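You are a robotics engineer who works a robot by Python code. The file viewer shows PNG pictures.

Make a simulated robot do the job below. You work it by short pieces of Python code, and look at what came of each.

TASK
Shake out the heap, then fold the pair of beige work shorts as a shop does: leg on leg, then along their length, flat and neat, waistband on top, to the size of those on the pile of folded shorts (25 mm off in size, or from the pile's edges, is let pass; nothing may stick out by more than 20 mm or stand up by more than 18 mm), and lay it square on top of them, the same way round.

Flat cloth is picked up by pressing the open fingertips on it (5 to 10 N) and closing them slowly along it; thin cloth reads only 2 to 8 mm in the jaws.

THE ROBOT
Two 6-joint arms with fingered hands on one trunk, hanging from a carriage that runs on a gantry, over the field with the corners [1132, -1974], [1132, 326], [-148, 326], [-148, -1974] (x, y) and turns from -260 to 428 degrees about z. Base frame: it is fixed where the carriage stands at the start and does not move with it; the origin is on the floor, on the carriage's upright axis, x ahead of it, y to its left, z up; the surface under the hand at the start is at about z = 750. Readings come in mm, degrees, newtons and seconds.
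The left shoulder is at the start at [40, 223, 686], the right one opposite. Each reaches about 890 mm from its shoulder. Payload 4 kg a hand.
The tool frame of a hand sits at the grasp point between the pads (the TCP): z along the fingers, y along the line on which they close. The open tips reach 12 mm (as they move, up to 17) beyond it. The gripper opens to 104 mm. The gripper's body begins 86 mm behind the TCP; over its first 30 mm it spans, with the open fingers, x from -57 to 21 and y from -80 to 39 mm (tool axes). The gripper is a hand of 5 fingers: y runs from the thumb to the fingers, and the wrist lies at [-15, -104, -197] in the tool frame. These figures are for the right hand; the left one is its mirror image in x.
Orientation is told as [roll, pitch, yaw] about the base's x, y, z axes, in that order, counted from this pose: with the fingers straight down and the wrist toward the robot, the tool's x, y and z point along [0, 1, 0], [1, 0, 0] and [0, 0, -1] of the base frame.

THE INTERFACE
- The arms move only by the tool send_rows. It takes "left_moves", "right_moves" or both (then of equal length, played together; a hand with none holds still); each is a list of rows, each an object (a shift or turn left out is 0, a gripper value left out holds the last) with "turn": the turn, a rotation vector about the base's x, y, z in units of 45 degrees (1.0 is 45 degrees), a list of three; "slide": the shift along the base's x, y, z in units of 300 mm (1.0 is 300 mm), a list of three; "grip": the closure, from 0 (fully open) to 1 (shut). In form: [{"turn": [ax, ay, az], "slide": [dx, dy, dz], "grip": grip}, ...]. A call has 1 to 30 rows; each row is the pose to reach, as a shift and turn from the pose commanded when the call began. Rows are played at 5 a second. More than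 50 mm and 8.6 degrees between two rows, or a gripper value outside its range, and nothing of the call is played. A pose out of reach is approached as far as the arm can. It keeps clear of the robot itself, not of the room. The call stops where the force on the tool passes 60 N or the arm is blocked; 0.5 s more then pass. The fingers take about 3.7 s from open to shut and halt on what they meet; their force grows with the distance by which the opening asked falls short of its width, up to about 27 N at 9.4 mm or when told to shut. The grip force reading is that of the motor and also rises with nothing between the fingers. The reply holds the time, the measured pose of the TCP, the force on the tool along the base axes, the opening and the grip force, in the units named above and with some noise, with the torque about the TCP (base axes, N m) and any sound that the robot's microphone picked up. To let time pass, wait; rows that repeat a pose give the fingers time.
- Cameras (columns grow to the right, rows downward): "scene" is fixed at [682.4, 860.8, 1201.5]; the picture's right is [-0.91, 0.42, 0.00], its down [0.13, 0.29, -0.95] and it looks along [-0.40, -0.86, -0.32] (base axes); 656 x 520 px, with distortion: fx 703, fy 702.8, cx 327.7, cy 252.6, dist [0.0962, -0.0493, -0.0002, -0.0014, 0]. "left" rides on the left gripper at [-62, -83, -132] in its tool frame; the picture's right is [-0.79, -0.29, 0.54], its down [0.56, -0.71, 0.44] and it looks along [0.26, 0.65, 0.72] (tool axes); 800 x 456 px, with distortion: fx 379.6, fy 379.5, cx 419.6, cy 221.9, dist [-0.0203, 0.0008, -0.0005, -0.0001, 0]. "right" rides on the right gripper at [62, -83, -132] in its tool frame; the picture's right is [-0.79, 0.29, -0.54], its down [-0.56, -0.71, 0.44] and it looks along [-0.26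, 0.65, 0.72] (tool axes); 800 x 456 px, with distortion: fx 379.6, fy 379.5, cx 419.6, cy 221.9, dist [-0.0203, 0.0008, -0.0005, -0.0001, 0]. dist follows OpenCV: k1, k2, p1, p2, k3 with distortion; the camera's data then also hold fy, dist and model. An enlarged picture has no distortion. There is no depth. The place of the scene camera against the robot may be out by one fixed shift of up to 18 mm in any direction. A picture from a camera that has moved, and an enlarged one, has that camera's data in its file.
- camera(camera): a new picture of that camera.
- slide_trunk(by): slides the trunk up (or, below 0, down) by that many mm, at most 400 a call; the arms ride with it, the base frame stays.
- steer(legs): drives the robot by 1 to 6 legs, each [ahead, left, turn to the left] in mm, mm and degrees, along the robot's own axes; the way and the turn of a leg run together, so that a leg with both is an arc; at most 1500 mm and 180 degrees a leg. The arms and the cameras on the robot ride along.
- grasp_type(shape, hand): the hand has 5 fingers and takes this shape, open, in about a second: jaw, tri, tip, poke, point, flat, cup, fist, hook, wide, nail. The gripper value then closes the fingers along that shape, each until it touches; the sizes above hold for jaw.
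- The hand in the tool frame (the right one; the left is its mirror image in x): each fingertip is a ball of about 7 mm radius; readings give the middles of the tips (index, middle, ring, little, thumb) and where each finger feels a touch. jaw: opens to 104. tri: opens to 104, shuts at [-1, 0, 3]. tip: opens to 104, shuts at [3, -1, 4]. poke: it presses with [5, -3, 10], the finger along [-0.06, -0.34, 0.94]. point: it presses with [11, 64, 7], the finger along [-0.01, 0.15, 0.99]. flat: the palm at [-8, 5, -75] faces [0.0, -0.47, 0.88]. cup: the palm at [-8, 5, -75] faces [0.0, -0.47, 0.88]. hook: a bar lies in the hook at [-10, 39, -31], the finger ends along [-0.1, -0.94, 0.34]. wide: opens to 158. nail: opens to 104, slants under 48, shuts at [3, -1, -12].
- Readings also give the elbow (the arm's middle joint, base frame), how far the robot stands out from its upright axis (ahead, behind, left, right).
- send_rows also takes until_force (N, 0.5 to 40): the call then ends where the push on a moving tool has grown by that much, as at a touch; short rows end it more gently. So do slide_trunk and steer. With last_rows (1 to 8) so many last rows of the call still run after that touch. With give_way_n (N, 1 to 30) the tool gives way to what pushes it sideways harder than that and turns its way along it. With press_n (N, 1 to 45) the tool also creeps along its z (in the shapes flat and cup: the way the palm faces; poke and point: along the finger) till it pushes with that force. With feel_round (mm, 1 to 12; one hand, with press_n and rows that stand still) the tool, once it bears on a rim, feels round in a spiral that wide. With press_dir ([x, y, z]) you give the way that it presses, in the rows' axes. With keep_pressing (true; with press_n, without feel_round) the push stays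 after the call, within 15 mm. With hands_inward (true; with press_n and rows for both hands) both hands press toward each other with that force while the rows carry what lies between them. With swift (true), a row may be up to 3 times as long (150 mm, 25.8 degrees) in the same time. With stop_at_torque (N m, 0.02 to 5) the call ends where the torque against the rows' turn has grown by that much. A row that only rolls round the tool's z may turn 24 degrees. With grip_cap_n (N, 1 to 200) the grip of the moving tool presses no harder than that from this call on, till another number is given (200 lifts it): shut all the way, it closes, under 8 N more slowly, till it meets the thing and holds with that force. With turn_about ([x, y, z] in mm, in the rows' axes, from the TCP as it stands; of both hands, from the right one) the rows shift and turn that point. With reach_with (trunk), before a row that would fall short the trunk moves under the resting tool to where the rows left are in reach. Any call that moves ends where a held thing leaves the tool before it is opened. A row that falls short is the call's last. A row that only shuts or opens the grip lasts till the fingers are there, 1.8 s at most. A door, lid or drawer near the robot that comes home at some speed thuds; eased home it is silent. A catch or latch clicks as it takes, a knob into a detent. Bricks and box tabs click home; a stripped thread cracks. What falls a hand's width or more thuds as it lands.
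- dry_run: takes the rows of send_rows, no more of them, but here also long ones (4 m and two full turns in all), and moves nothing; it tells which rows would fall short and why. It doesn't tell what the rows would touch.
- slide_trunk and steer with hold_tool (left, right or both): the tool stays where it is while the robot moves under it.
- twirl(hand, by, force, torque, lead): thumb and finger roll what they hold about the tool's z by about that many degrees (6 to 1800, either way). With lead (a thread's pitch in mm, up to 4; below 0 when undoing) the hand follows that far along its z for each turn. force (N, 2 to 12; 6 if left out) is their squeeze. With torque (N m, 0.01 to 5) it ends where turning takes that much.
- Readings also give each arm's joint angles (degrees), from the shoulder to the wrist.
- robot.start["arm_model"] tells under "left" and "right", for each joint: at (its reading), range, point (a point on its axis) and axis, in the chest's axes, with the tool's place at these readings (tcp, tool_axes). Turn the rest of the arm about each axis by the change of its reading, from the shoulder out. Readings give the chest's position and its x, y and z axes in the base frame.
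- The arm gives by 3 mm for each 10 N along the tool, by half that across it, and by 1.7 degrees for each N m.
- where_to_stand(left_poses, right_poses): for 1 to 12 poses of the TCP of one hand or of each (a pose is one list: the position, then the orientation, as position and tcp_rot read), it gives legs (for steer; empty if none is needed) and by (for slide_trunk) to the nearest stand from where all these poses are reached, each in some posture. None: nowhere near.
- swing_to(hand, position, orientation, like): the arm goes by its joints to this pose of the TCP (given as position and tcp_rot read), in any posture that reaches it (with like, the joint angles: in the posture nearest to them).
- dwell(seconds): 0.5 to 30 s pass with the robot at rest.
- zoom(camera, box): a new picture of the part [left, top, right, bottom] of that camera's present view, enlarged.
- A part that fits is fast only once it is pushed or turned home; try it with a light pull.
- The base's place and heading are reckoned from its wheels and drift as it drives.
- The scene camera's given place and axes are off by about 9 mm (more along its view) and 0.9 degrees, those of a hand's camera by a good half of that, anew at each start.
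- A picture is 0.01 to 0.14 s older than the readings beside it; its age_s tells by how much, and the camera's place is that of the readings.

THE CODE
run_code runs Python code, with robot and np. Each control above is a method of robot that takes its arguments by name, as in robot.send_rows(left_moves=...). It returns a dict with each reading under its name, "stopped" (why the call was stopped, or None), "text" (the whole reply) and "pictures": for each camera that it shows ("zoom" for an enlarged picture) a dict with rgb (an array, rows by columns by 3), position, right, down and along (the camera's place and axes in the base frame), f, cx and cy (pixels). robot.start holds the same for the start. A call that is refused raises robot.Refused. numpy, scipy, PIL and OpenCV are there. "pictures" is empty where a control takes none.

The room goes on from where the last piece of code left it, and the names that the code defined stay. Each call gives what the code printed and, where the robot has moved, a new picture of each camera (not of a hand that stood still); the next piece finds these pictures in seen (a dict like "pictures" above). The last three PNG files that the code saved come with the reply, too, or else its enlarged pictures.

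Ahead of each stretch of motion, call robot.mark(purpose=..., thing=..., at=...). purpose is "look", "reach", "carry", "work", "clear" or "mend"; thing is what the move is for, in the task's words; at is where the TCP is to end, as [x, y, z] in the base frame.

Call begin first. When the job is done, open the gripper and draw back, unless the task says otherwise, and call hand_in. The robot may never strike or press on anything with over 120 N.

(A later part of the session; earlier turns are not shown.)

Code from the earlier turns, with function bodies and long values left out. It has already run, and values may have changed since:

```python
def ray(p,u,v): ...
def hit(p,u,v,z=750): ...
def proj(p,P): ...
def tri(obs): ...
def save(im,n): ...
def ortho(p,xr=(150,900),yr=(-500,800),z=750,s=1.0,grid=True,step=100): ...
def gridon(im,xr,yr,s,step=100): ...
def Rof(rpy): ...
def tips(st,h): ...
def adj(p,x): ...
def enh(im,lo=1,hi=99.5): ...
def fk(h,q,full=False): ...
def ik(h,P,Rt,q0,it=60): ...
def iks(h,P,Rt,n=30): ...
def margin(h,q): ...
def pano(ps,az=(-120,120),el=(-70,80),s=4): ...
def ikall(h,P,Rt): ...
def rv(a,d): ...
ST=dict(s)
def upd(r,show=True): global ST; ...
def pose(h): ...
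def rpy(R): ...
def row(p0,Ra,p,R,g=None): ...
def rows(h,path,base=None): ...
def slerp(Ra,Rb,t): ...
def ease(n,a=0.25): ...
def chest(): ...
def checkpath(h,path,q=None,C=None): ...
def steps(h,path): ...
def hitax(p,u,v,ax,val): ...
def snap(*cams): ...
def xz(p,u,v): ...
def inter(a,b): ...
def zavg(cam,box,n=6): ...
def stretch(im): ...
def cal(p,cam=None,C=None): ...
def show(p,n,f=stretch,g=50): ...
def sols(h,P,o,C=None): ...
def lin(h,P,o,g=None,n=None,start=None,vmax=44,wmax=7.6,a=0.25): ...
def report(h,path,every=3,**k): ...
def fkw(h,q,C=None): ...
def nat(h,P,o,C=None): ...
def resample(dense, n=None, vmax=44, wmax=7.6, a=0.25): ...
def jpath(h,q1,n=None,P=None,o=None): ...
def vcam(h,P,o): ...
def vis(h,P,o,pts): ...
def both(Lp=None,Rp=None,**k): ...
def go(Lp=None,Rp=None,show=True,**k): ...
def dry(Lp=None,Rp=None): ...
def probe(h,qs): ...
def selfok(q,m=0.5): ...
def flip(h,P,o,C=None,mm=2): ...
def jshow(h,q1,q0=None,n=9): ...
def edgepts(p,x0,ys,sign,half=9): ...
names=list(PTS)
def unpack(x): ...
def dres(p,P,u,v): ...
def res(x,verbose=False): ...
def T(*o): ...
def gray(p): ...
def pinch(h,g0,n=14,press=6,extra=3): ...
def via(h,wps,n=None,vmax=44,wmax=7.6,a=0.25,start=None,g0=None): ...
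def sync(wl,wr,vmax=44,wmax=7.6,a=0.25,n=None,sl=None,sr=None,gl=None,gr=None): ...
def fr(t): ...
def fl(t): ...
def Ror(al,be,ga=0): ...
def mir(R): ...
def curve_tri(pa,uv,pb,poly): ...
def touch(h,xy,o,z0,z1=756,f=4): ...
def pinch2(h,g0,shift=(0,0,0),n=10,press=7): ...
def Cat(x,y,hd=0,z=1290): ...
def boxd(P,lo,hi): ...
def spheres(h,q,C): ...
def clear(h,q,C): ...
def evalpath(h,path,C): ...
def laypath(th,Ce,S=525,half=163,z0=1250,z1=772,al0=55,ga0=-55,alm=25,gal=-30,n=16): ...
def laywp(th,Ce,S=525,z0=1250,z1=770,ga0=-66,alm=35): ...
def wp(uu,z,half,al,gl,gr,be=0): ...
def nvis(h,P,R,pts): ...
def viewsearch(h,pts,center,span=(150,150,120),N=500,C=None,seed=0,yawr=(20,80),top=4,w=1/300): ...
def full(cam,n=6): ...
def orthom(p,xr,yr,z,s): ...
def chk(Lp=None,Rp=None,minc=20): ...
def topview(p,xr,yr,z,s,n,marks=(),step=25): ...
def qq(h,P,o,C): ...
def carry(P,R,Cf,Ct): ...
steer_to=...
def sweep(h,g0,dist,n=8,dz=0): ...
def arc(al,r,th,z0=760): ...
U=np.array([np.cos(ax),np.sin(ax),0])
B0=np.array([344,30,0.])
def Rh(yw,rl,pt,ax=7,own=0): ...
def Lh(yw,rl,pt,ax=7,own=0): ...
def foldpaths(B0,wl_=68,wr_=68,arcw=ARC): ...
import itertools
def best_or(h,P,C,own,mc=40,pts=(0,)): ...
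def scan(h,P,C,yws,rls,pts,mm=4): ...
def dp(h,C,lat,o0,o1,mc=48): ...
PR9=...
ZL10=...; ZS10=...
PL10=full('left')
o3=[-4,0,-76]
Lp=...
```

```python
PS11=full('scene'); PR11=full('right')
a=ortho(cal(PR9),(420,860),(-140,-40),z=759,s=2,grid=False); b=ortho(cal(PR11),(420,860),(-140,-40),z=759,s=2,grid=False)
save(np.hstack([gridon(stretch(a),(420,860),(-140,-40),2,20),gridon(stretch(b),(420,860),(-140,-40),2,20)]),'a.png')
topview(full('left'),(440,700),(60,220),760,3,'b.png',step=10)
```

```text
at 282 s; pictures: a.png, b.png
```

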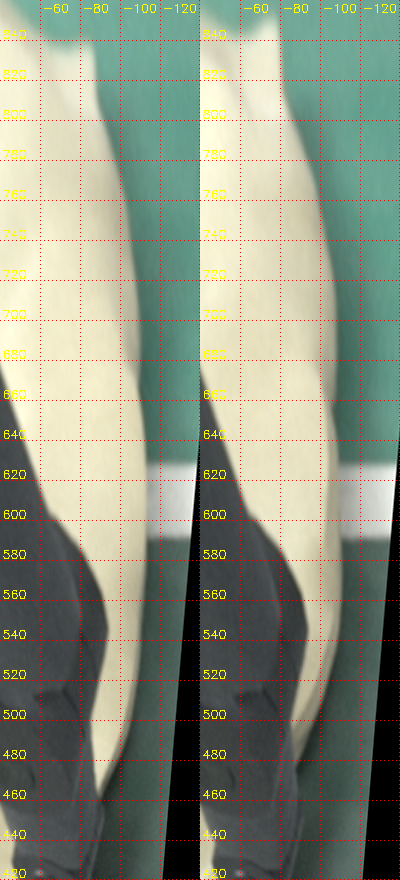

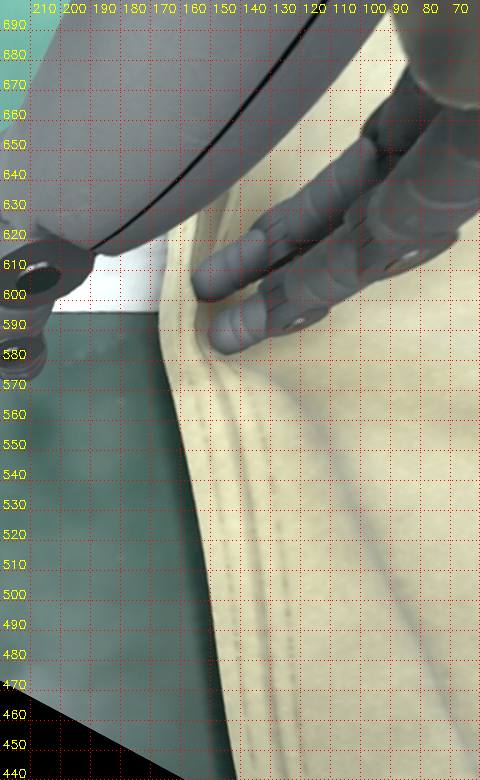

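```python
Lp=via('left',[((586,190,800),o3),((545,200,870),[-7,-5,-66]),((510,205,878),[-8,-6,-62])],vmax=38)
ok=chk(Lp,None)
# right hand held during the turn
pr,Rr=pose('right')
for t in np.linspace(0,1,5):
    C=Cat(241+(215-241)*t,195+(25-195)*t,-27+30*t); print(qq('right',pr,Rr,C))
if ok:
    robot.mark(purpose='reach',thing='waistband of the beige shorts',at=[510,205,878])
    go(Lp,None,show=False)
    PL12=full('left'); topview(PL12,(300,860),(-160,220),759,1.5,'a.png')
    steer_to(215,25,3,hold_tool='right')
```

```text
left 5 rows; max err 0.0, min margin 7 end q [ -36.   30.    0.  137. -138.   57.  165.]
   clearance post/beam/shelf/bench [360. 178. 159.  66.]
every row is in reach
([-31, 39, 126, -109, 71, 100], 234)
([-40, 39, 132, -115, 61, 107], 227)
([-47, 33, 137, -124, 57, 112], 221)
([-53, 22, 140, -133, 57, 113], 221)
([-59, 7, 141, -140, 57, 107], 226)
leg [  10.4 -173.9] 30.218440730963376
t 288.7 stopped: None
  left [442.6, 169.1, 878.2] [-8.0, -5.9, -32.0] F [-0.3, 0.6, 0.4] open 51.7 gf 0.0 q [ -36.   30.    0.  137. -138.   57.  165.]
  right [349.7, -54.8, 865.1] [-8.1, -4.6, 66.0] F [0.1, 0.2, 0.1] open 50.5 gf 0.0 q [ -59.    7.    0.  141. -140.   57.  107.]
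  base [215.1, 24.1, 2.9] chest [215.1, 24.6, 1290.0]
at 289 s; pictures: scene, left, a.png
```

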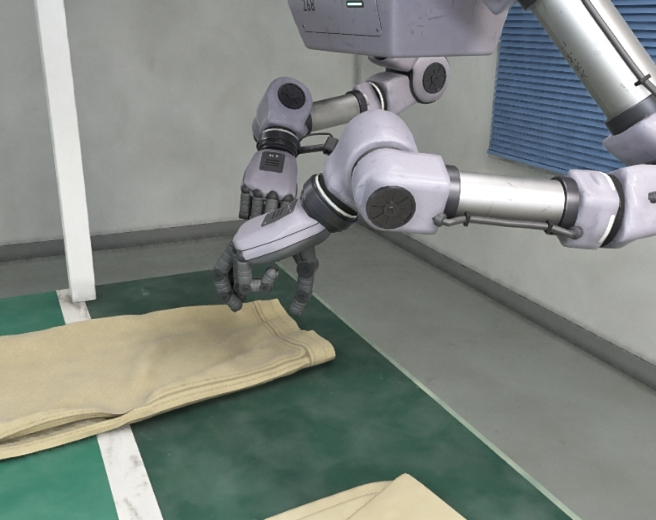

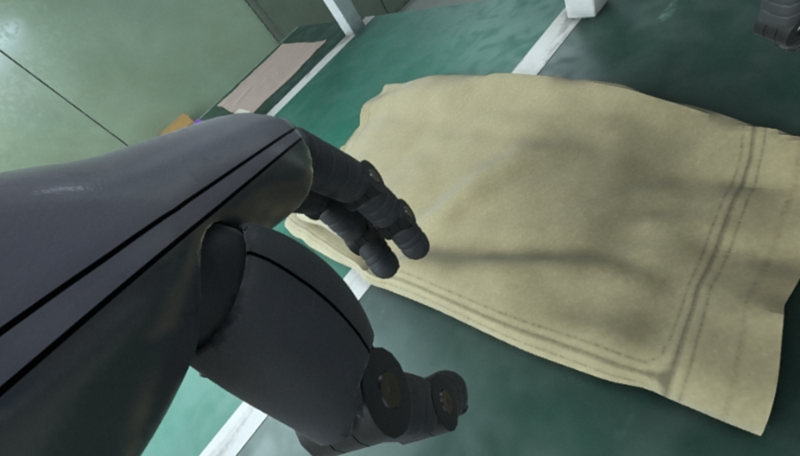

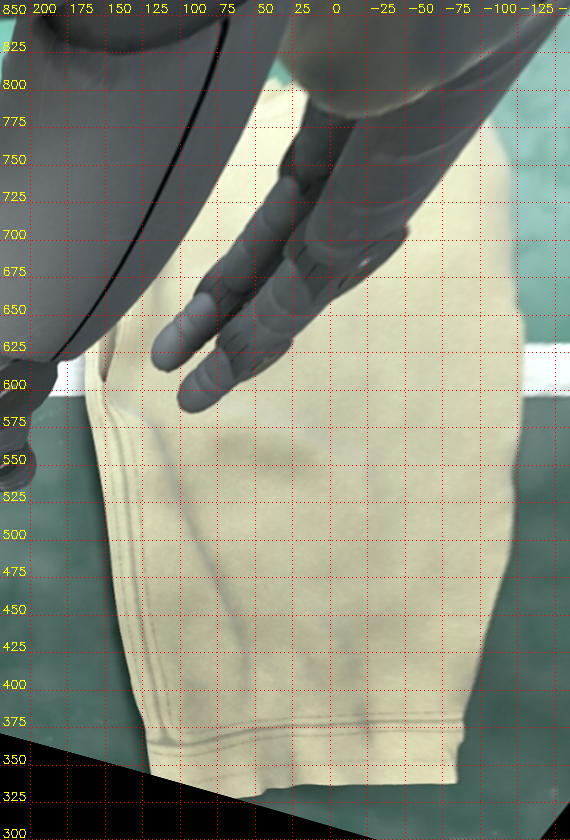

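```python
PL13=full('left'); ZR13=zavg('right',[260,90,440,390],8); ZS13=zavg('scene',[230,280,350,380],8)
show(ZR13,'a.png'); show(ZS13,'b.png'); topview(PL13,(300,860),(-160,220),762,1.5,'c.png')
```

```text
at 289 s; pictures: a.png, b.png, c.png
```

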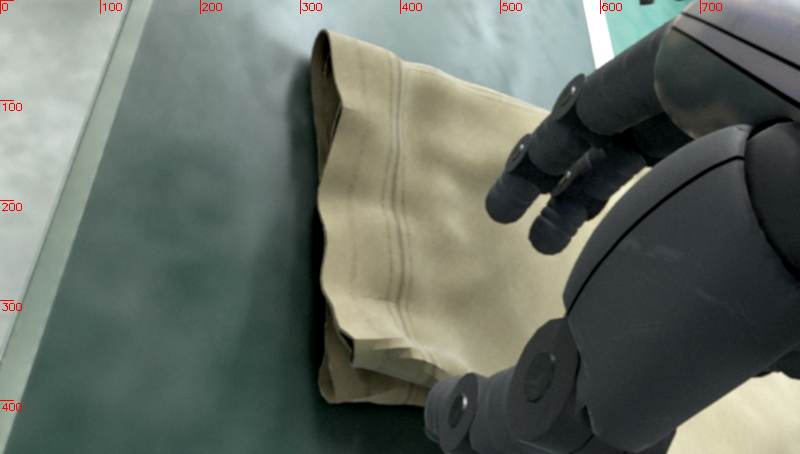

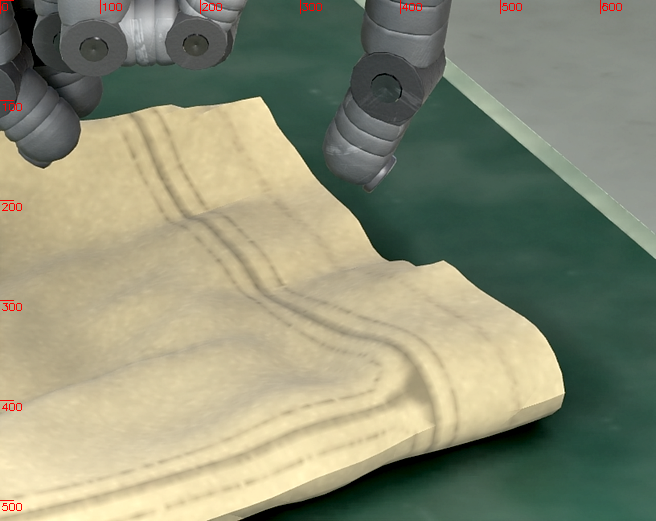

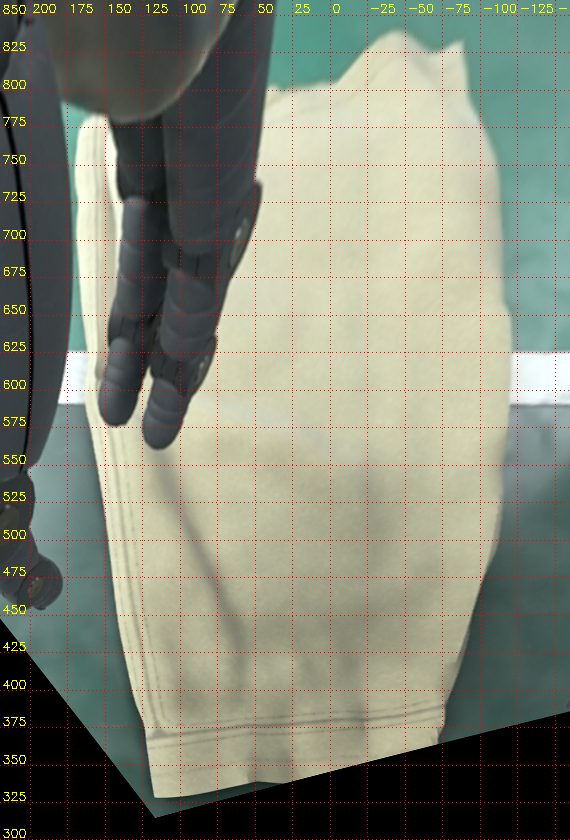

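```python
print(T((ZS13,261,97),(ZR13,352,338)),T((ZS13,261,97),(ZR13,355,367)),T((ZS13,563,395),(ZR13,322,30)))
print([hit(cal(ZR13),u,v,755).round(0).tolist() for u,v in[(328,403),(319,385),(325,330),(311,65),(316,150)]])
C=chest()
for h,F,th in(('right',Rh,(337,-55)),('left',Lh,(318,109))):
    for yw,rl in((20,10),(24,8),(24,12),(28,8),(28,12),(32,8),(32,12)):
        R=F(yw,rl,0,own=-7); tp=np.array(ST[h+'_fingertips'])@R.T
        P=np.array([th[0],th[1],759.5])-tp[4]
        print(h,yw,rl,P.round(0),(P+tp[:2]).round(0).tolist(),qq(h,P,R,C),qq(h,P+R[:,1]*12,F(yw,rl,0,own=-16),C),qq(h,P+[0,0,50],R,C))
```

```text
([349.0, -47.0, 785.0], [0.1, 0.1]) ([348.0, -56.0, 783.0], [3.1, 3.1]) ([331.0, 119.0, 764.0], [0.2, 0.2])
[[356.0, -65.0, 755.0], [352.0, -58.0, 755.0], [352.0, -36.0, 755.0], [332.0, 101.0, 755.0], [339.0, 51.0, 755.0]]
right 20 10 [366. -40. 766.] [[391.0, -18.0, 768.0], [399.0, -34.0, 766.0]] ([-57, -4, 118, -132, 34, 121], 216) ([-57, -8, 111, -107, 30, 91], 215) ([-60, -3, 129, -139, 39, 130], 216)
right 24 8 [365. -38. 766.] [[389.0, -14.0, 767.0], [398.0, -30.0, 766.0]] ([-56, -4, 118, -133, 36, 117], 221) ([-57, -8, 112, -109, 32, 90], 221) ([-60, -3, 130, -139, 41, 126], 221)
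right 24 12 [365. -38. 766.] [[389.0, -14.0, 768.0], [398.0, -30.0, 765.0]] ([-55, -1, 118, -130, 38, 120], 216) ([-55, -5, 111, -108, 34, 95], 216) ([-58, 1, 129, -136, 43, 130], 216)
right 28 8 [364. -36. 766.] [[386.0, -10.0, 767.0], [396.0, -26.0, 766.0]] ([-55, -3, 118, -132, 39, 115], 225) ([-56, -6, 112, -111, 35, 91], 224) ([-58, -2, 129, -138, 44, 124], 225)
right 28 12 [364. -37. 766.] [[386.0, -11.0, 768.0], [396.0, -26.0, 765.0]] ([-53, 0, 118, -129, 41, 118], 220) ([-54, -3, 111, -110, 37, 96], 220) ([-56, 2, 128, -135, 46, 128], 220)
right 32 8 [363. -35. 766.] [[382.0, -7.0, 767.0], [394.0, -22.0, 766.0]] ([-54, -2, 118, -132, 42, 114], 228) ([-55, -4, 112, -112, 38, 92], 228) ([-57, -1, 129, -137, 47, 122], 228)
right 32 12 [363. -35. 766.] [[382.0, -7.0, 768.0], [394.0, -21.0, 765.0]] ([-52, 1, 117, -129, 44, 117], 223) ([-53, -2, 111, -111, 40, 96], 223) ([-55, 3, 128, -134, 49, 126], 223)
left 20 10 [350. 102. 767.] [[381.0, 86.0, 768.0], [387.0, 102.0, 765.0]] ([-61, -10, 117, -130, 28, 117], 375) None None
left 24 8 [350.  99. 767.] [[379.0, 81.0, 768.0], [386.0, 98.0, 765.0]] ([-60, -10, 118, -131, 29, 114], 370) None None
left 24 12 [350. 100. 767.] [[379.0, 81.0, 769.0], [386.0, 97.0, 765.0]] ([-59, -6, 117, -129, 31, 118], 373) None ([-63, -6, 128, -136, 36, 127], 373)
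left 28 8 [349.  97. 767.] [[377.0, 77.0, 768.0], [385.0, 93.0, 765.0]] ([-59, -8, 118, -131, 32, 114], 366) None ([-64, -9, 129, -137, 38, 121], 366)
left 28 12 [349.  97. 767.] [[377.0, 77.0, 769.0], [385.0, 93.0, 765.0]] ([-58, -5, 117, -129, 34, 117], 369) ([-58, -9, 111, -105, 32, 89], 368) ([-62, -4, 129, -135, 39, 126], 369)
left 32 8 [348.  95. 767.] [[374.0, 73.0, 768.0], [384.0, 88.0, 765.0]] ([-58, -7, 118, -131, 35, 113], 362) ([-59, -10, 112, -108, 32, 85], 361) ([-62, -7, 129, -137, 40, 120], 362)
left 32 12 [348.  95. 767.] [[374.0, 73.0, 769.0], [384.0, 88.0, 765.0]] ([-57, -4, 118, -129, 38, 116], 364) ([-57, -7, 111, -108, 35, 91], 364) ([-60, -3, 129, -135, 42, 125], 364)
at 289 s; pictures: none, as the robot has not moved
```

```python
oRr=(23,10,0); oLl=(30,12,0)
R0=Rh(*oRr,own=-7); L0=Lh(*oLl,own=-7)
pR=np.array([365,-38,766.]); pL=np.array([348,96,767.])
Lp,Rp=sync([((385,120,850),Lh(34,14,0,own=-5),0.5),(pL+[0,0,45],Lh(32,13,0,own=-6),0.5),(pL+[0,0,16],L0,0.5)],[((358,-46,845),Rh(40,10,0,own=-7),0.5),(pR+[0,0,45],Rh(27,10,0,own=-7),0.5),(pR+[0,0,16],R0,0.5)],vmax=30,wmax=6,gl=0.5,gr=0.5)
if chk(Lp,Rp):
    robot.mark(purpose='reach',thing='waistband of the beige shorts',at=pR.tolist())
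    go(Lp,Rp); print(tips(ST,'left').round(0),tips(ST,'right').round(0))
```

```text
left 16 rows; max err 133.1, min margin 0 end q [ -66.  -23.    0.  115. -106.   16.   74.]
   clearance post/beam/shelf/bench [366. 297. 247.  60.]
right 16 rows; max err 0.0, min margin 9 end q [ -57.   -3.    0.  122. -134.   38.  122.]
   clearance post/beam/shelf/bench [121. 276. 229.  59.]
right hand would fall short: row 12, 13, 14, 15, 16 (row 12: the arm would meet the robot's body; short by 6.0 mm and 7.0 degrees; no clear posture reaches the last pose from here; it does with the tool turned by [30.0, 0.0, 0.0] degrees about the base axes; with reach_with the robot looks for a place from which the rows are in reach)
at 289 s; pictures: scene
```

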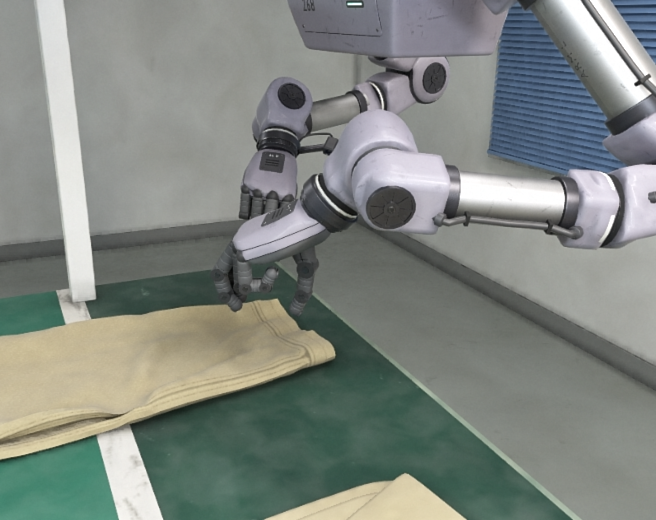

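```python
import types
used={}
for n,f in list(globals().items()):
    if isinstance(f,types.FunctionType):
        def names(c):
            s=set(c.co_names)
            for k in c.co_consts:
                if isinstance(k,types.CodeType): s|=names(k)
            return s
        for g in names(f.__code__):
            if g in globals() and not isinstance(globals()[g],(types.FunctionType,types.ModuleType,type)): used.setdefault(g,[]).append(n)
print(used)
```

```text
{'R0': ['Rof', 'rpy'], 'FIX': ['res'], 'LIN': ['res'], 'PTS': ['res'], 'FIXH': ['res'], 'AM': ['fk', 'ik', 'iks', 'margin', 'ikall'], 'r_': ['ik', 'cal', 'lin', 'resample', 'f', 'via', 'sync', 'spheres', 'laypath', 'laywp'], 'JI': ['ik', 'margin'], 'WT': ['ikall'], 'LS': ['ikall'], 'A7T': ['ikall'], 'RZ': ['ikall'], 'ST': ['upd', 'pose', 'chest', 'checkpath', 'snap', 'jpath', 'jshow', 'pinch2', 'sweep'], 'LOG': ['upd'], 'PICS': ['snap'], 'robot': ['snap', 'zavg', 'go', 'dry', 'probe', 'pinch', 'pinch2', 'full', 'steer_to', 'sweep'], 'CAL': ['cal'], 'CAMT': ['vcam'], 'P0': ['vcam'], 'MASK': ['vis', 'edgepts', 'orthom'], 'RHr': ['fr'], 'Rr0': ['fr'], 'RHl': ['fl'], 'Rl0': ['fl'], 'BEAM': ['clear'], 'SHELF': ['clear'], 'POST': ['clear'], 'v': ['wp'], 'Ce': ['wp'], 'Rz': ['wp'], 'u': ['wp'], 'N_': ['arc'], 'A0': ['arc'], 'U': ['arc', 'foldpaths', 'dp'], 'V': ['foldpaths', 'dp'], 'WP': ['dp'], 'B0': ['dp']}
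at 289 s; pictures: none, as the robot has not moved
```

```python
R0=np.array([[0,1,0],[1,0,0],[0,0,-1.]]).T
print(rpy(pose('left')[1]),ST['left_tcp_rot'])
RRp=Rh(*oRr,own=-7); RLp=Lh(*oLl,own=-7)
Lp,Rp=sync([((385,120,850),Lh(34,14,0,own=-5),0.5),(pL+[0,0,45],Lh(32,13,0,own=-6),0.5),(pL+[0,0,16],RLp,0.5)],[((358,-46,845),Rh(40,10,0,own=-7),0.5),(pR+[0,0,45],Rh(27,10,0,own=-7),0.5),(pR+[0,0,16],RRp,0.5)],vmax=30,wmax=6,gl=0.5,gr=0.5)
if chk(Lp,Rp):
    robot.mark(purpose='reach',thing='waistband of the beige shorts',at=pR.tolist())
    go(Lp,Rp); print(tips(ST,'left').round(0),tips(ST,'right').round(0))
```

```text
[ -8.   -5.9 -32. ] [-8.0, -5.9, -32.0]
left 9 rows; max err 0.0, min margin 6 end q [ -59.   -4.    0.  121. -131.   37.  120.]
   clearance post/beam/shelf/bench [365. 297. 247.  59.]
right 9 rows; max err 0.0, min margin 3 end q [ -57.   -3.    0.  122. -134.   38.  122.]
   clearance post/beam/shelf/bench [209. 276. 229.  59.]
every row is in reach
t 290.9 stopped: None
  left [347.4, 96.2, 782.4] [-11.9, -6.8, -23.1] F [-0.1, 0.0, 0.5] open 51.7 gf 0.0 q [ -58.   -4.    0.  121. -131.   37.  120.]
  right [364.4, -37.9, 781.9] [10.3, -7.0, 30.1] F [0.3, 0.3, 0.3] open 50.5 gf 0.1 q [ -57.   -3.    0.  122. -133.   38.  122.]
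  base [215.1, 24.0, 2.9] chest [215.0, 24.6, 1290.0]
  > left joints allow a turn about the tool's z of: [110.0, -10.0]
  > right joints allow a turn about the tool's z of: [20.0, -110.0]
[[374.  75. 785.]
 [383.  90. 780.]
 [349. 136. 829.]
 [353. 152. 832.]
 [317. 109. 775.]] [[388. -14. 783.]
 [397. -30. 781.]
 [371. -75. 831.]
 [377. -91. 834.]
 [336. -54. 775.]]
at 291 s; pictures: scene, right, left
```

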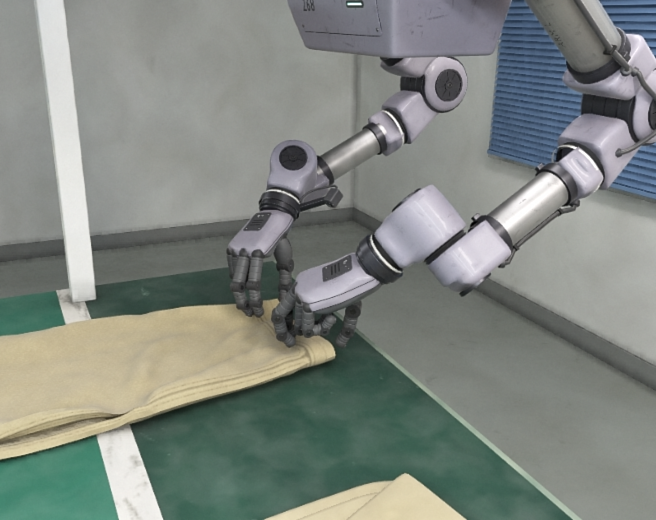

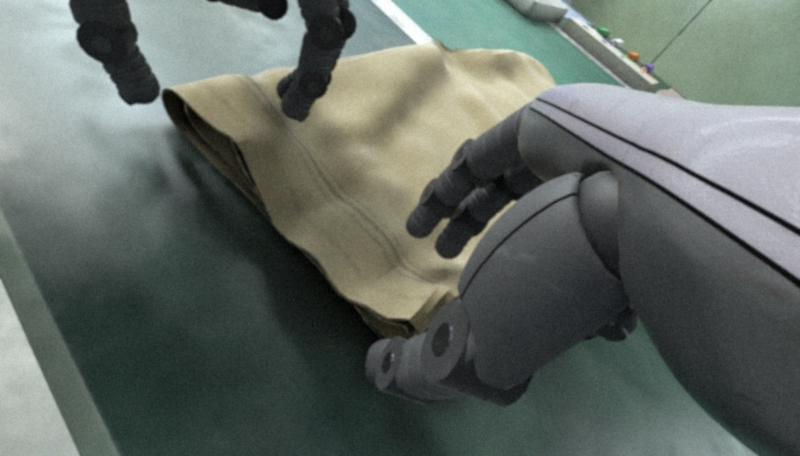

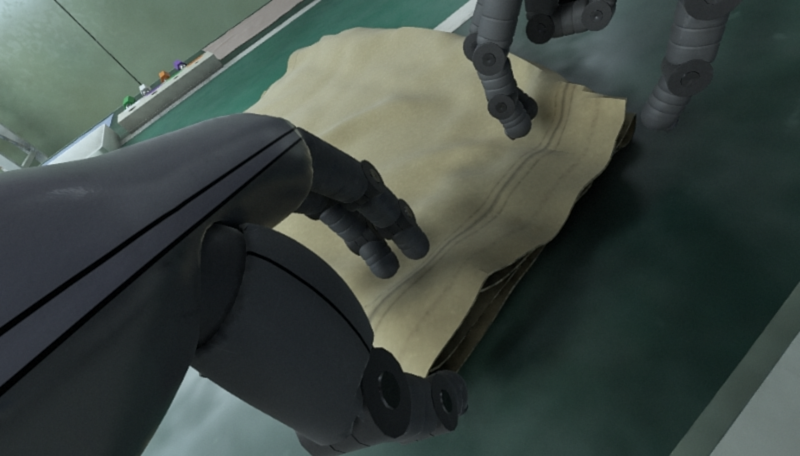

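```python
pR=np.array([367,-37,766.]); pL=np.array([349,95.5,767.])
robot.mark(purpose='reach',thing='waistband of the beige shorts',at=pR.tolist())
go([(pL+[0,0,8],RLp)],[(pR+[0,0,8],RRp)],show=False)
touch('left',pL[:2],RLp,772,z1=758,f=4); touch('right',pR[:2],RRp,771,z1=757,f=4)
print(tips(ST,'left').round(0),tips(ST,'right').round(0))
show(zavg('left',[440,20,740,200]),'a.png'); show(zavg('right',[60,20,380,200]),'b.png')
```

```text
t 292.9 stopped: stopped in row 4 (left hand): the force on the tool changed by as much as was asked; the commanded pose now lies on the row's line, as far along as the tool got
  left [349.5, 95.7, 766.8] [-11.9, -7.3, -22.6] F [-0.5, 0.5, 1.3] open 51.9 gf 0.0 q [ -57.   -5.    0.  117. -128.   35.  116.]
  right [367.7, -37.1, 774.5] [9.5, -6.9, 30.2] F [0.0, 0.1, 0.1] open 50.5 gf 0.0 q [ -56.   -3.    0.  120. -134.   37.  121.]
  base [215.1, 24.0, 2.9] chest [215.0, 24.5, 1290.0]
  > left_touch: [-, -, -, -, [4.8, -36.0, 11.5]]
  > left joints allow a turn about the tool's z of: [110.0, -10.0]
  > stopped in row 4 (left hand): the force on the tool changed by as much as was asked; the commanded pose now lies on the row's line, as far along as the tool got
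t 294.2 stopped: stopped in row 4 (right hand): the force on the tool changed by as much as was asked; the commanded pose now lies on the row's line, as far along as the tool got
  left [349.6, 95.6, 767.0] [-11.9, -7.3, -22.6] F [-0.3, 0.4, 2.9] open 52.2 gf 0.0 q [ -57.   -5.    0.  117. -128.   36.  116.]
  right [367.6, -37.0, 766.4] [10.2, -6.9, 30.1] F [-0.2, -0.2, 1.3] open 51.3 gf 0.0 q [ -55.   -3.    0.  118. -132.   37.  120.]
  base [215.1, 24.0, 2.9] chest [215.0, 24.5, 1289.9]
  > left_touch: [-, -, -, -, [6.2, -37.1, 11.4]]
  > right_touch: [-, -, -, -, [-5.1, -36.9, 11.2]]
  > right joints allow a turn about the tool's z of: [20.0, -110.0]
  > stopped in row 4 (right hand): the force on the tool changed by as much as was asked; the commanded pose now lies on the row's line, as far along as the tool got
[[377.  75. 769.]
 [384.  90. 765.]
 [350. 135. 814.]
 [355. 152. 816.]
 [319. 108. 759.]] [[391. -13. 768.]
 [402. -28. 764.]
 [374. -74. 816.]
 [380. -90. 819.]
 [339. -53. 760.]]
at 294 s; pictures: scene, right, left, a.png, b.png
```

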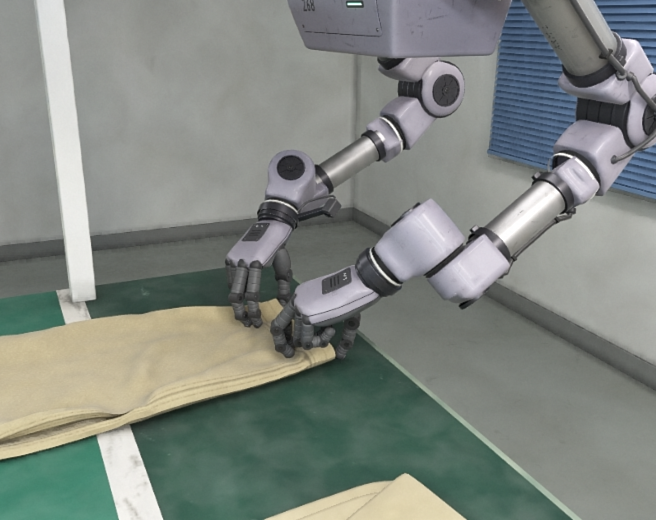

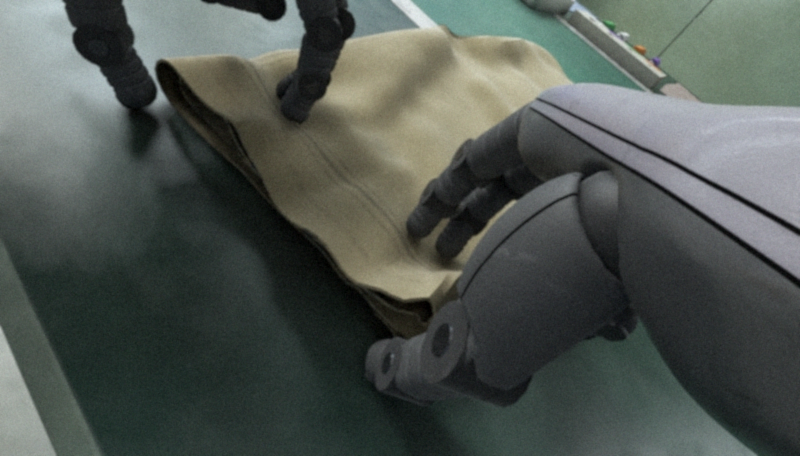

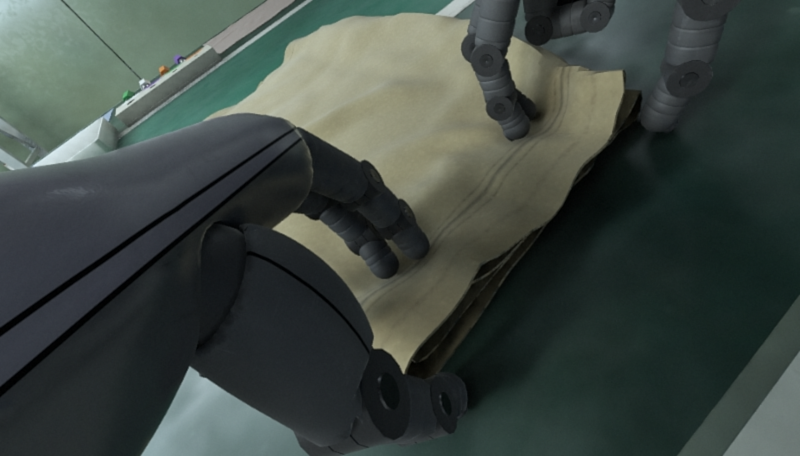

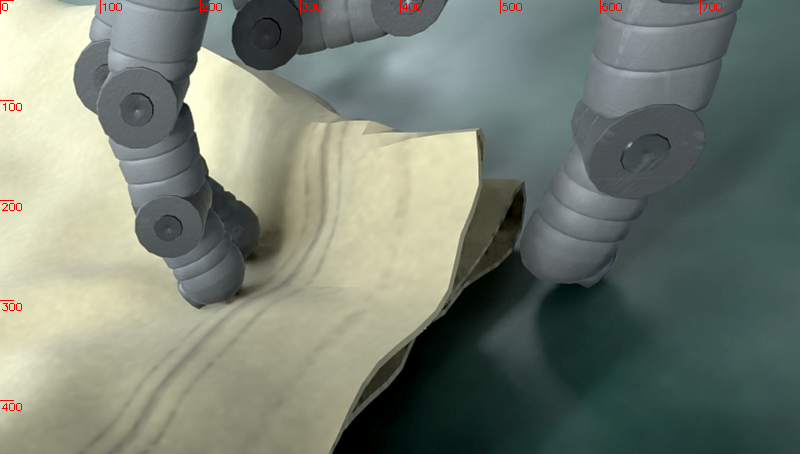

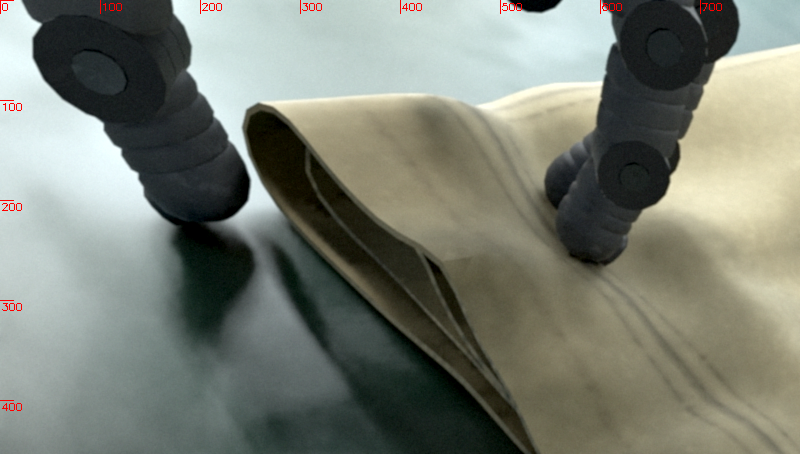

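```python
def prow(h,g0,shift,own,n=11,extra=3):
    R=pose(h)[1]; d=R[:,1]*[1,1,0]; d/=np.linalg.norm(d); lat=np.array([-d[1],d[0],0])
    rr=[{'grip':float(g0+(1-g0)*t),'slide':[float(x) for x in d*shift*t/300],'turn':[float(x) for x in lat*own*t/45]} for t in np.linspace(0,1,n+1)[1:]]
    return rr+[rr[-1]]*extra
robot.mark(purpose='reach',thing='waistband of the beige shorts',at=[381,-29,764])
upd(robot.send_rows(left_moves=prow('left',0.5,16,-7),right_moves=prow('right',0.5,16,-7),press_n=8))
print(tips(ST,'left').round(0),tips(ST,'right').round(0))
show(zavg('left',[440,20,740,200]),'a.png'); show(zavg('right',[60,20,380,200]),'b.png')
```

```text
t 297.5 stopped: None
  left [364.2, 88.0, 763.8] [-11.9, -14.5, -22.6] F [-2.4, 0.8, 9.5] open 8.0 gf 27.1 q [ -56.   -8.    0.  111. -111.   33.   95.]
  right [379.9, -28.0, 762.7] [9.8, -13.9, 30.0] F [-2.8, -1.1, 8.3] open 10.3 gf 27.4 q [ -55.   -7.    0.  112. -115.   33.   98.]
  base [215.1, 24.0, 2.9] chest [214.7, 24.5, 1290.1]
  > left joints allow a turn about the tool's z of: [130.0, 0.0]
  > right joints allow a turn about the tool's z of: [0.0, -120.0]
[[373.  77. 764.]
 [378.  93. 763.]
 [362. 133. 819.]
 [365. 149. 821.]
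 [362.  88. 764.]] [[386. -17. 763.]
 [393. -32. 763.]
 [382. -70. 820.]
 [389. -86. 822.]
 [376. -29. 763.]]
at 298 s; pictures: scene, right, left, a.png, b.png
```

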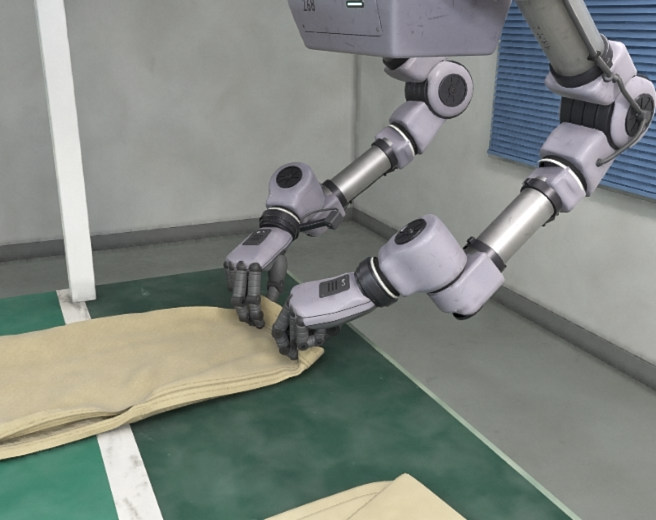

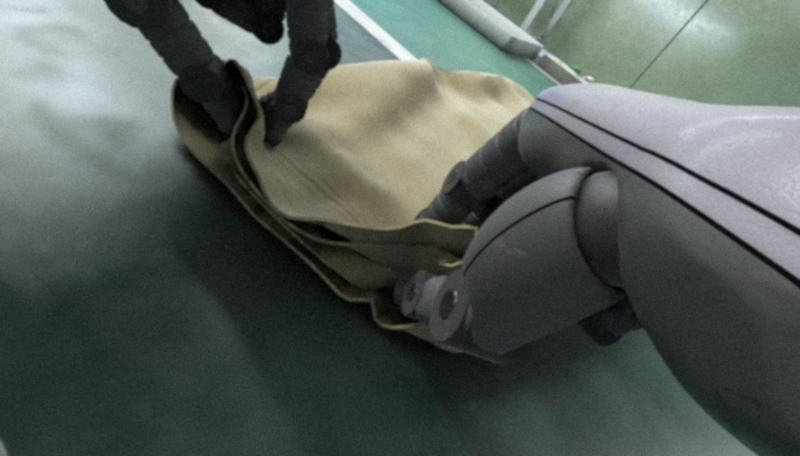

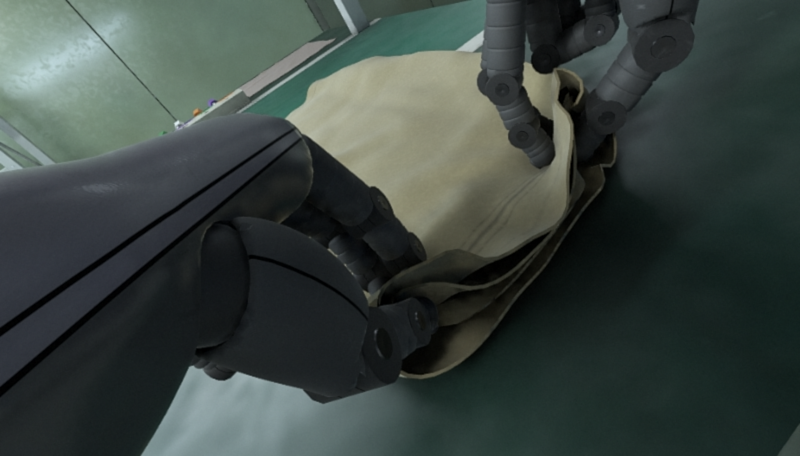

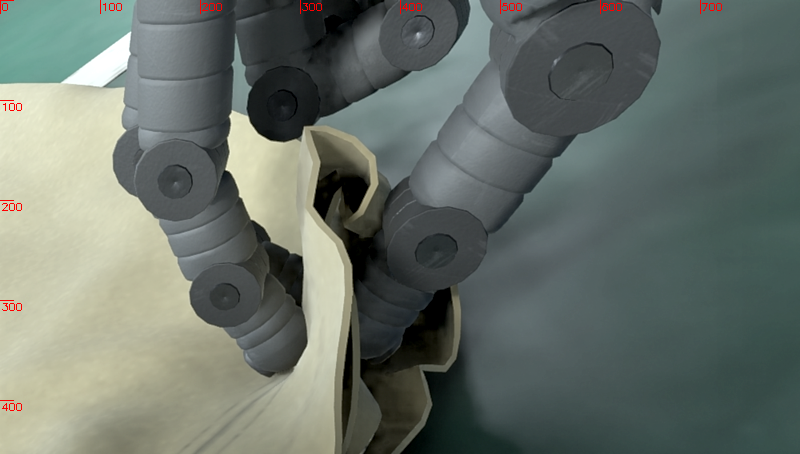

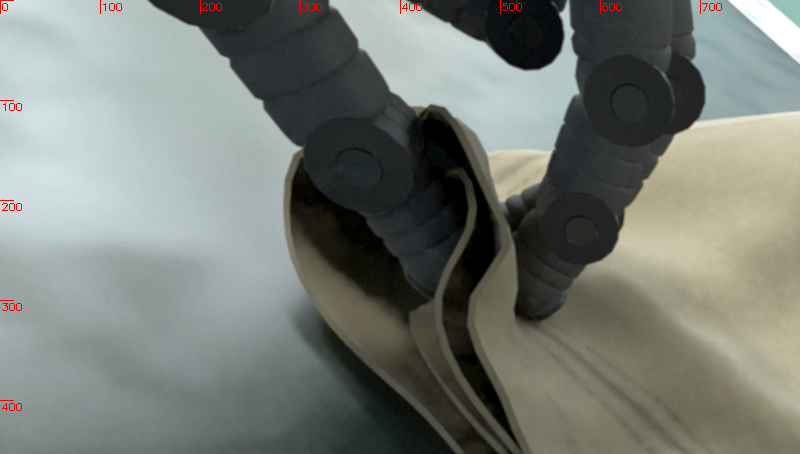

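```python
print([hit(cal(seen['right']|{'cam':'right'}),u,v,757).round(0).tolist() for u,v in[(378,322),(350,302),(290,250),(230,190),(185,145)]])
pl,Rl=pose('left');pr,Rr=pose('right')
d=U*12+[0,0,32]
Lp=[(pl+d*t,Rl) for t in(0.2,0.55,0.85,1)];Rp=[(pr+d*t,Rr) for t in(0.2,0.55,0.85,1)]
if chk(Lp,Rp):
    robot.mark(purpose='work',thing='waistband of the beige shorts',at=(pr+d).round(0).tolist())
    go(Lp,Rp)
    show(zavg('left',[400,20,780,320]),'a.png'); show(zavg('right',[60,20,460,320]),'b.png')
```

```text
[[355.0, -31.0, 757.0], [351.0, -19.0, 757.0], [344.0, 12.0, 757.0], [339.0, 49.0, 757.0], [335.0, 78.0, 757.0]]
left 4 rows; max err 0.0, min margin 9 end q [ -57.   -7.    0.  118. -119.   35.  106.]
   clearance post/beam/shelf/bench [355. 298. 248.  48.]
right 4 rows; max err 0.0, min margin 11 end q [ -55.   -6.    0.  119. -124.   36.  110.]
   clearance post/beam/shelf/bench [211. 276. 229.  48.]
every row is in reach
t 298.8 stopped: None
  left [376.7, 89.7, 793.2] [-12.0, -14.2, -22.6] F [-0.2, 0.2, 0.2] open 7.2 gf 26.6 q [ -57.   -7.    0.  118. -120.   36.  106.]
  right [392.7, -26.8, 792.3] [9.8, -13.8, 29.9] F [-0.3, 0.5, -0.1] open 6.1 gf 27.4 q [ -55.   -6.    0.  119. -124.   36.  110.]
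  base [215.1, 24.0, 2.9] chest [215.0, 24.5, 1290.0]
  > left joints allow a turn about the tool's z of: [110.0, 0.0]
  > right joints allow a turn about the tool's z of: [10.0, -110.0]
at 299 s; pictures: scene, right, left, a.png, b.png
```

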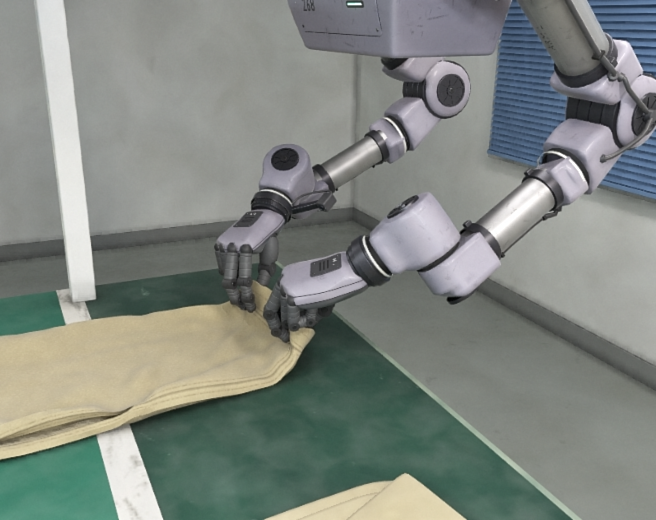

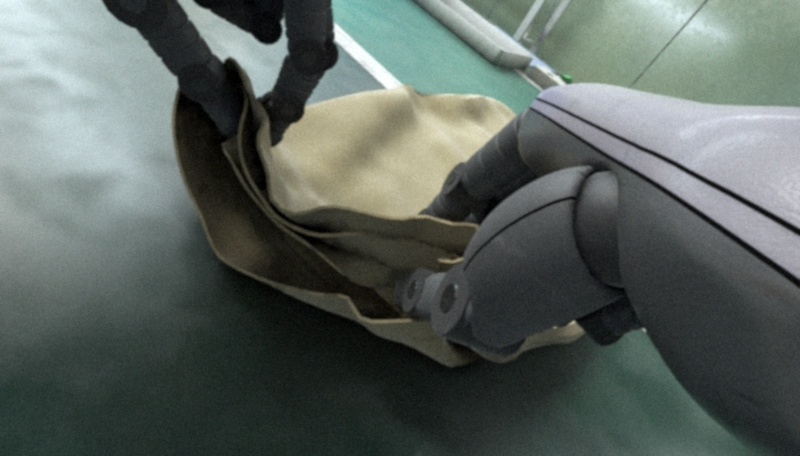

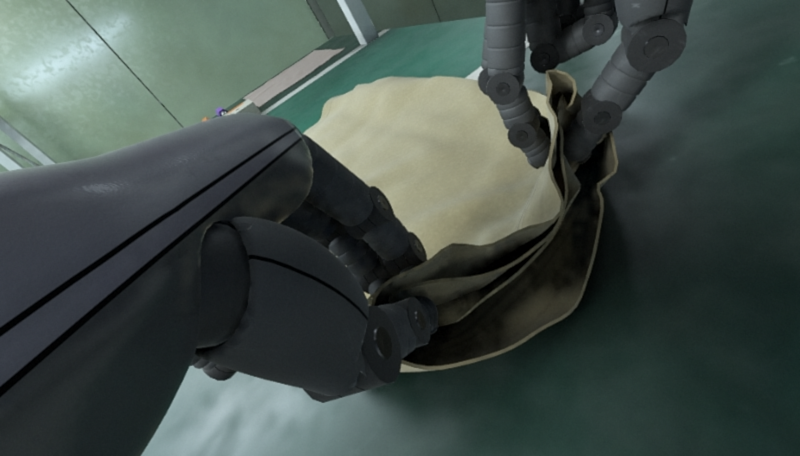

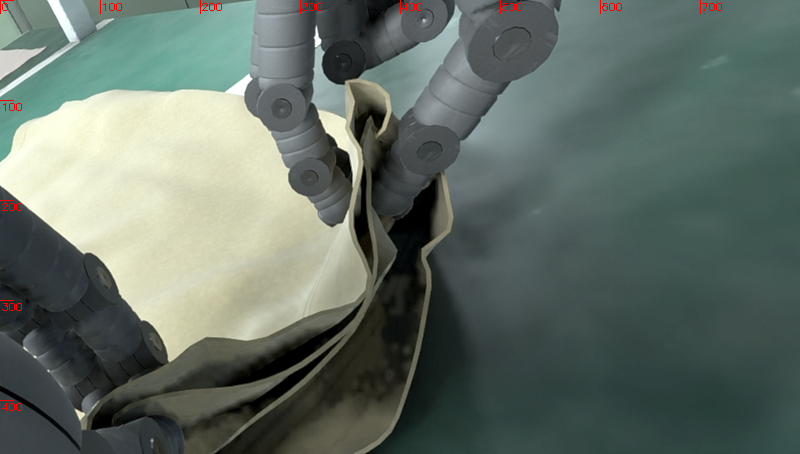

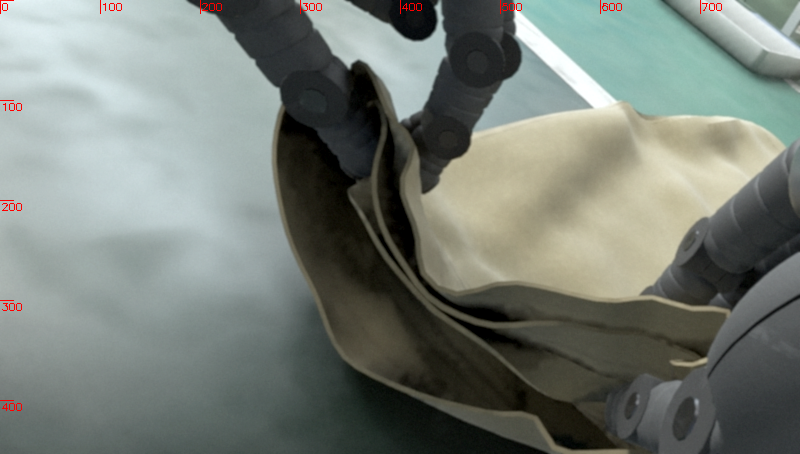

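```python
ax=np.radians(8); U=np.array([np.cos(ax),np.sin(ax),0]); V=np.array([-np.sin(ax),np.cos(ax),0])
pl,Rl=pose('left');pr,Rr=pose('right'); C=chest()
print([( (p-B0)@U,(p-B0)@V) for p in(pl,pr)])
aL,lL=(pl-B0)@U,(pl-B0)@V; aR,lR=(pr-B0)@U,(pr-B0)@V
FW=[(85,840,2),(150,888,7),(215,914,14),(275,920,18),(335,912,18),(400,885,12),(450,842,5),(474,805,1),(480,784,0)]
oR=[(23,13,-14),(21,16,-14),(21,16,-15),(22,15,-20),(26,11,-22),(26,11,-16),(26,9,-12),(26,7,-8),(26,6,-6)]
oL_=[(30,15,-13),(30,16,-12),(30,13,-12),(28,10,-12),(26,9,-9),(25,8,-7),(25,8,-6),(25,8,-6),(25,8,-6)]
wl=[(B0+U*a+V*(lL+b-min(b,6)*0+ 3*min(1,(a-40)/200))+[0,0,z],Lh(*o)) for (a,z,b),o in zip(FW,oL_)]
wr=[(B0+U*a+V*(lR+b)+[0,0,z],Rh(*o)) for (a,z,b),o in zip(FW,oR)]
for w,x in zip(wl,wr): print(w[0].round(0),qq('left',*w,C),x[0].round(0),qq('right',*x,C))
Lp,Rp=sync(wl,wr,vmax=30,wmax=5); print(chk(Lp,Rp))
```

```text
[(np.float64(40.69039997516524), np.float64(54.56804330247761)), (np.float64(40.32102281318275), np.float64(-63.02495632127638))]
[420.  99. 840.] ([-50, -4, 131, -143, 46, 134], 339) [437. -19. 840.] ([-49, -7, 130, -142, 46, 129], 194)
[484. 113. 888.] ([-34, 5, 137, -148, 63, 156], 337) [500.  -5. 888.] ([-35, -7, 135, -150, 62, 145], 127)
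[547. 130. 914.] ([-19, 7, 135, -151, 73, 163], 344) [564.  11. 914.] None
[606. 143. 920.] ([-9, 6, 129, -155, 76, 164], 355) [623.  24. 920.] None
[665. 151. 912.] ([1, 5, 119, -156, 78, 165], 357) [682.  32. 912.] None
[730. 155. 885.] ([10, 3, 103, -158, 73, 162], 355) [747.  35. 885.] ([9, -9, 98, -158, 65, 146], 50)
[781. 155. 842.] ([16, 2, 86, -158, 64, 158], 359) [798.  35. 842.] ([18, -7, 80, -158, 58, 145], 60)
[805. 154. 805.] ([20, 1, 74, -157, 56, 154], 363) [822.  35. 805.] ([23, -7, 66, -159, 53, 144], 57)
[811. 154. 784.] ([21, 1, 68, -155, 52, 152], 364) [828.  34. 784.] ([26, -7, 59, -159, 50, 144], 59)
left 23 rows; max err 0.0, min margin 6 end q [  21.    1.    0.   68. -155.   52.  152.]
   clearance post/beam/shelf/bench [336. 274. 247.  63.]
right 23 rows; max err 0.0, min margin 5 end q [  26.   -7.    0.   60. -159.   50.  144.]
   clearance post/beam/shelf/bench [ 44. 276. 229.  63.]
right hand would fall short: row 11, 12, 13, 14 (row 11: the arm would meet the robot's body; short by 26.0 mm and 2.0 degrees; another posture of the arm reaches the last pose; with reach_with the robot looks for a place from which the rows are in reach)
False
at 299 s; pictures: scene
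```

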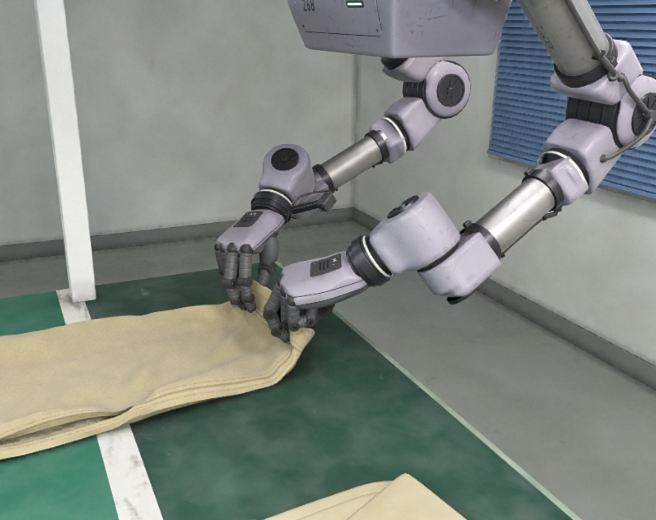

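```python
def dp2(h,C,Ps,o0,o1,mc=48,rng=(range(15,48,3),range(0,23,2),range(0,-33,-4))):
    F=Rh if h=='right' else Lh; layers=[]
    for i,P in enumerate(Ps):
        L=[]
        for o in itertools.product(*rng):
            q=flip(h,P,F(*o),C,mm=4)
            if q is None or not selfok(q,1.5): continue
            c=clear(h,q,C)[0]; cost=0.6*max(0,mc-c)**2
            if i==0: cost+=1*np.sum((np.array(o)-o0)**2)
            if i==len(Ps)-1: cost+=3*np.sum((np.array(o)-o1)**2)
            L.append((np.array(o),cost,c))
        layers.append(L)
    acc=np.array([x[1] for x in layers[0]]);back=[]
    for La,Lb in zip(layers,layers[1:]):
        D=((np.array([x[0] for x in Lb])[:,None]-np.array([x[0] for x in La])[None])**2).sum(2)+acc[None]
        back.append(D.argmin(1));acc=D.min(1)+np.array([x[1] for x in Lb])
    i=acc.argmin();res_=[layers[-1][i]]
    for L,b in zip(layers[-2::-1],back[::-1]): i=b[i];res_.append(L[i])
    return [(tuple(int(v) for v in x[0]),round(x[2])) for x in res_[::-1]]
sol=dp2('right',C,[w[0] for w in wr],(23,13,-14),(26,6,-6)); print(sol)
wr=[(w[0],Rh(*s[0])) for w,s in zip(wr,sol)]
Lp,Rp=sync(wl,wr,vmax=30,wmax=5); print(chk(Lp,Rp))
```

```text
[((24, 14, -16), 195), ((24, 14, -16), 133), ((24, 16, -16), 72), ((27, 16, -20), 39), ((27, 14, -12), 36), ((27, 12, -8), 57), ((27, 10, -8), 54), ((27, 8, -8), 55), ((27, 6, -8), 58)]
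left 23 rows; max err 0.0, min margin 6 end q [  21.    1.    0.   68. -155.   52.  152.]
   clearance post/beam/shelf/bench [336. 274. 247.  63.]
right 23 rows; max err 0.0, min margin 5 end q [  25.   -6.    0.   60. -158.   49.  141.]
   clearance post/beam/shelf/bench [ 32. 276. 229.  64.]
every row is in reach
True
at 299 s; pictures: scene
```

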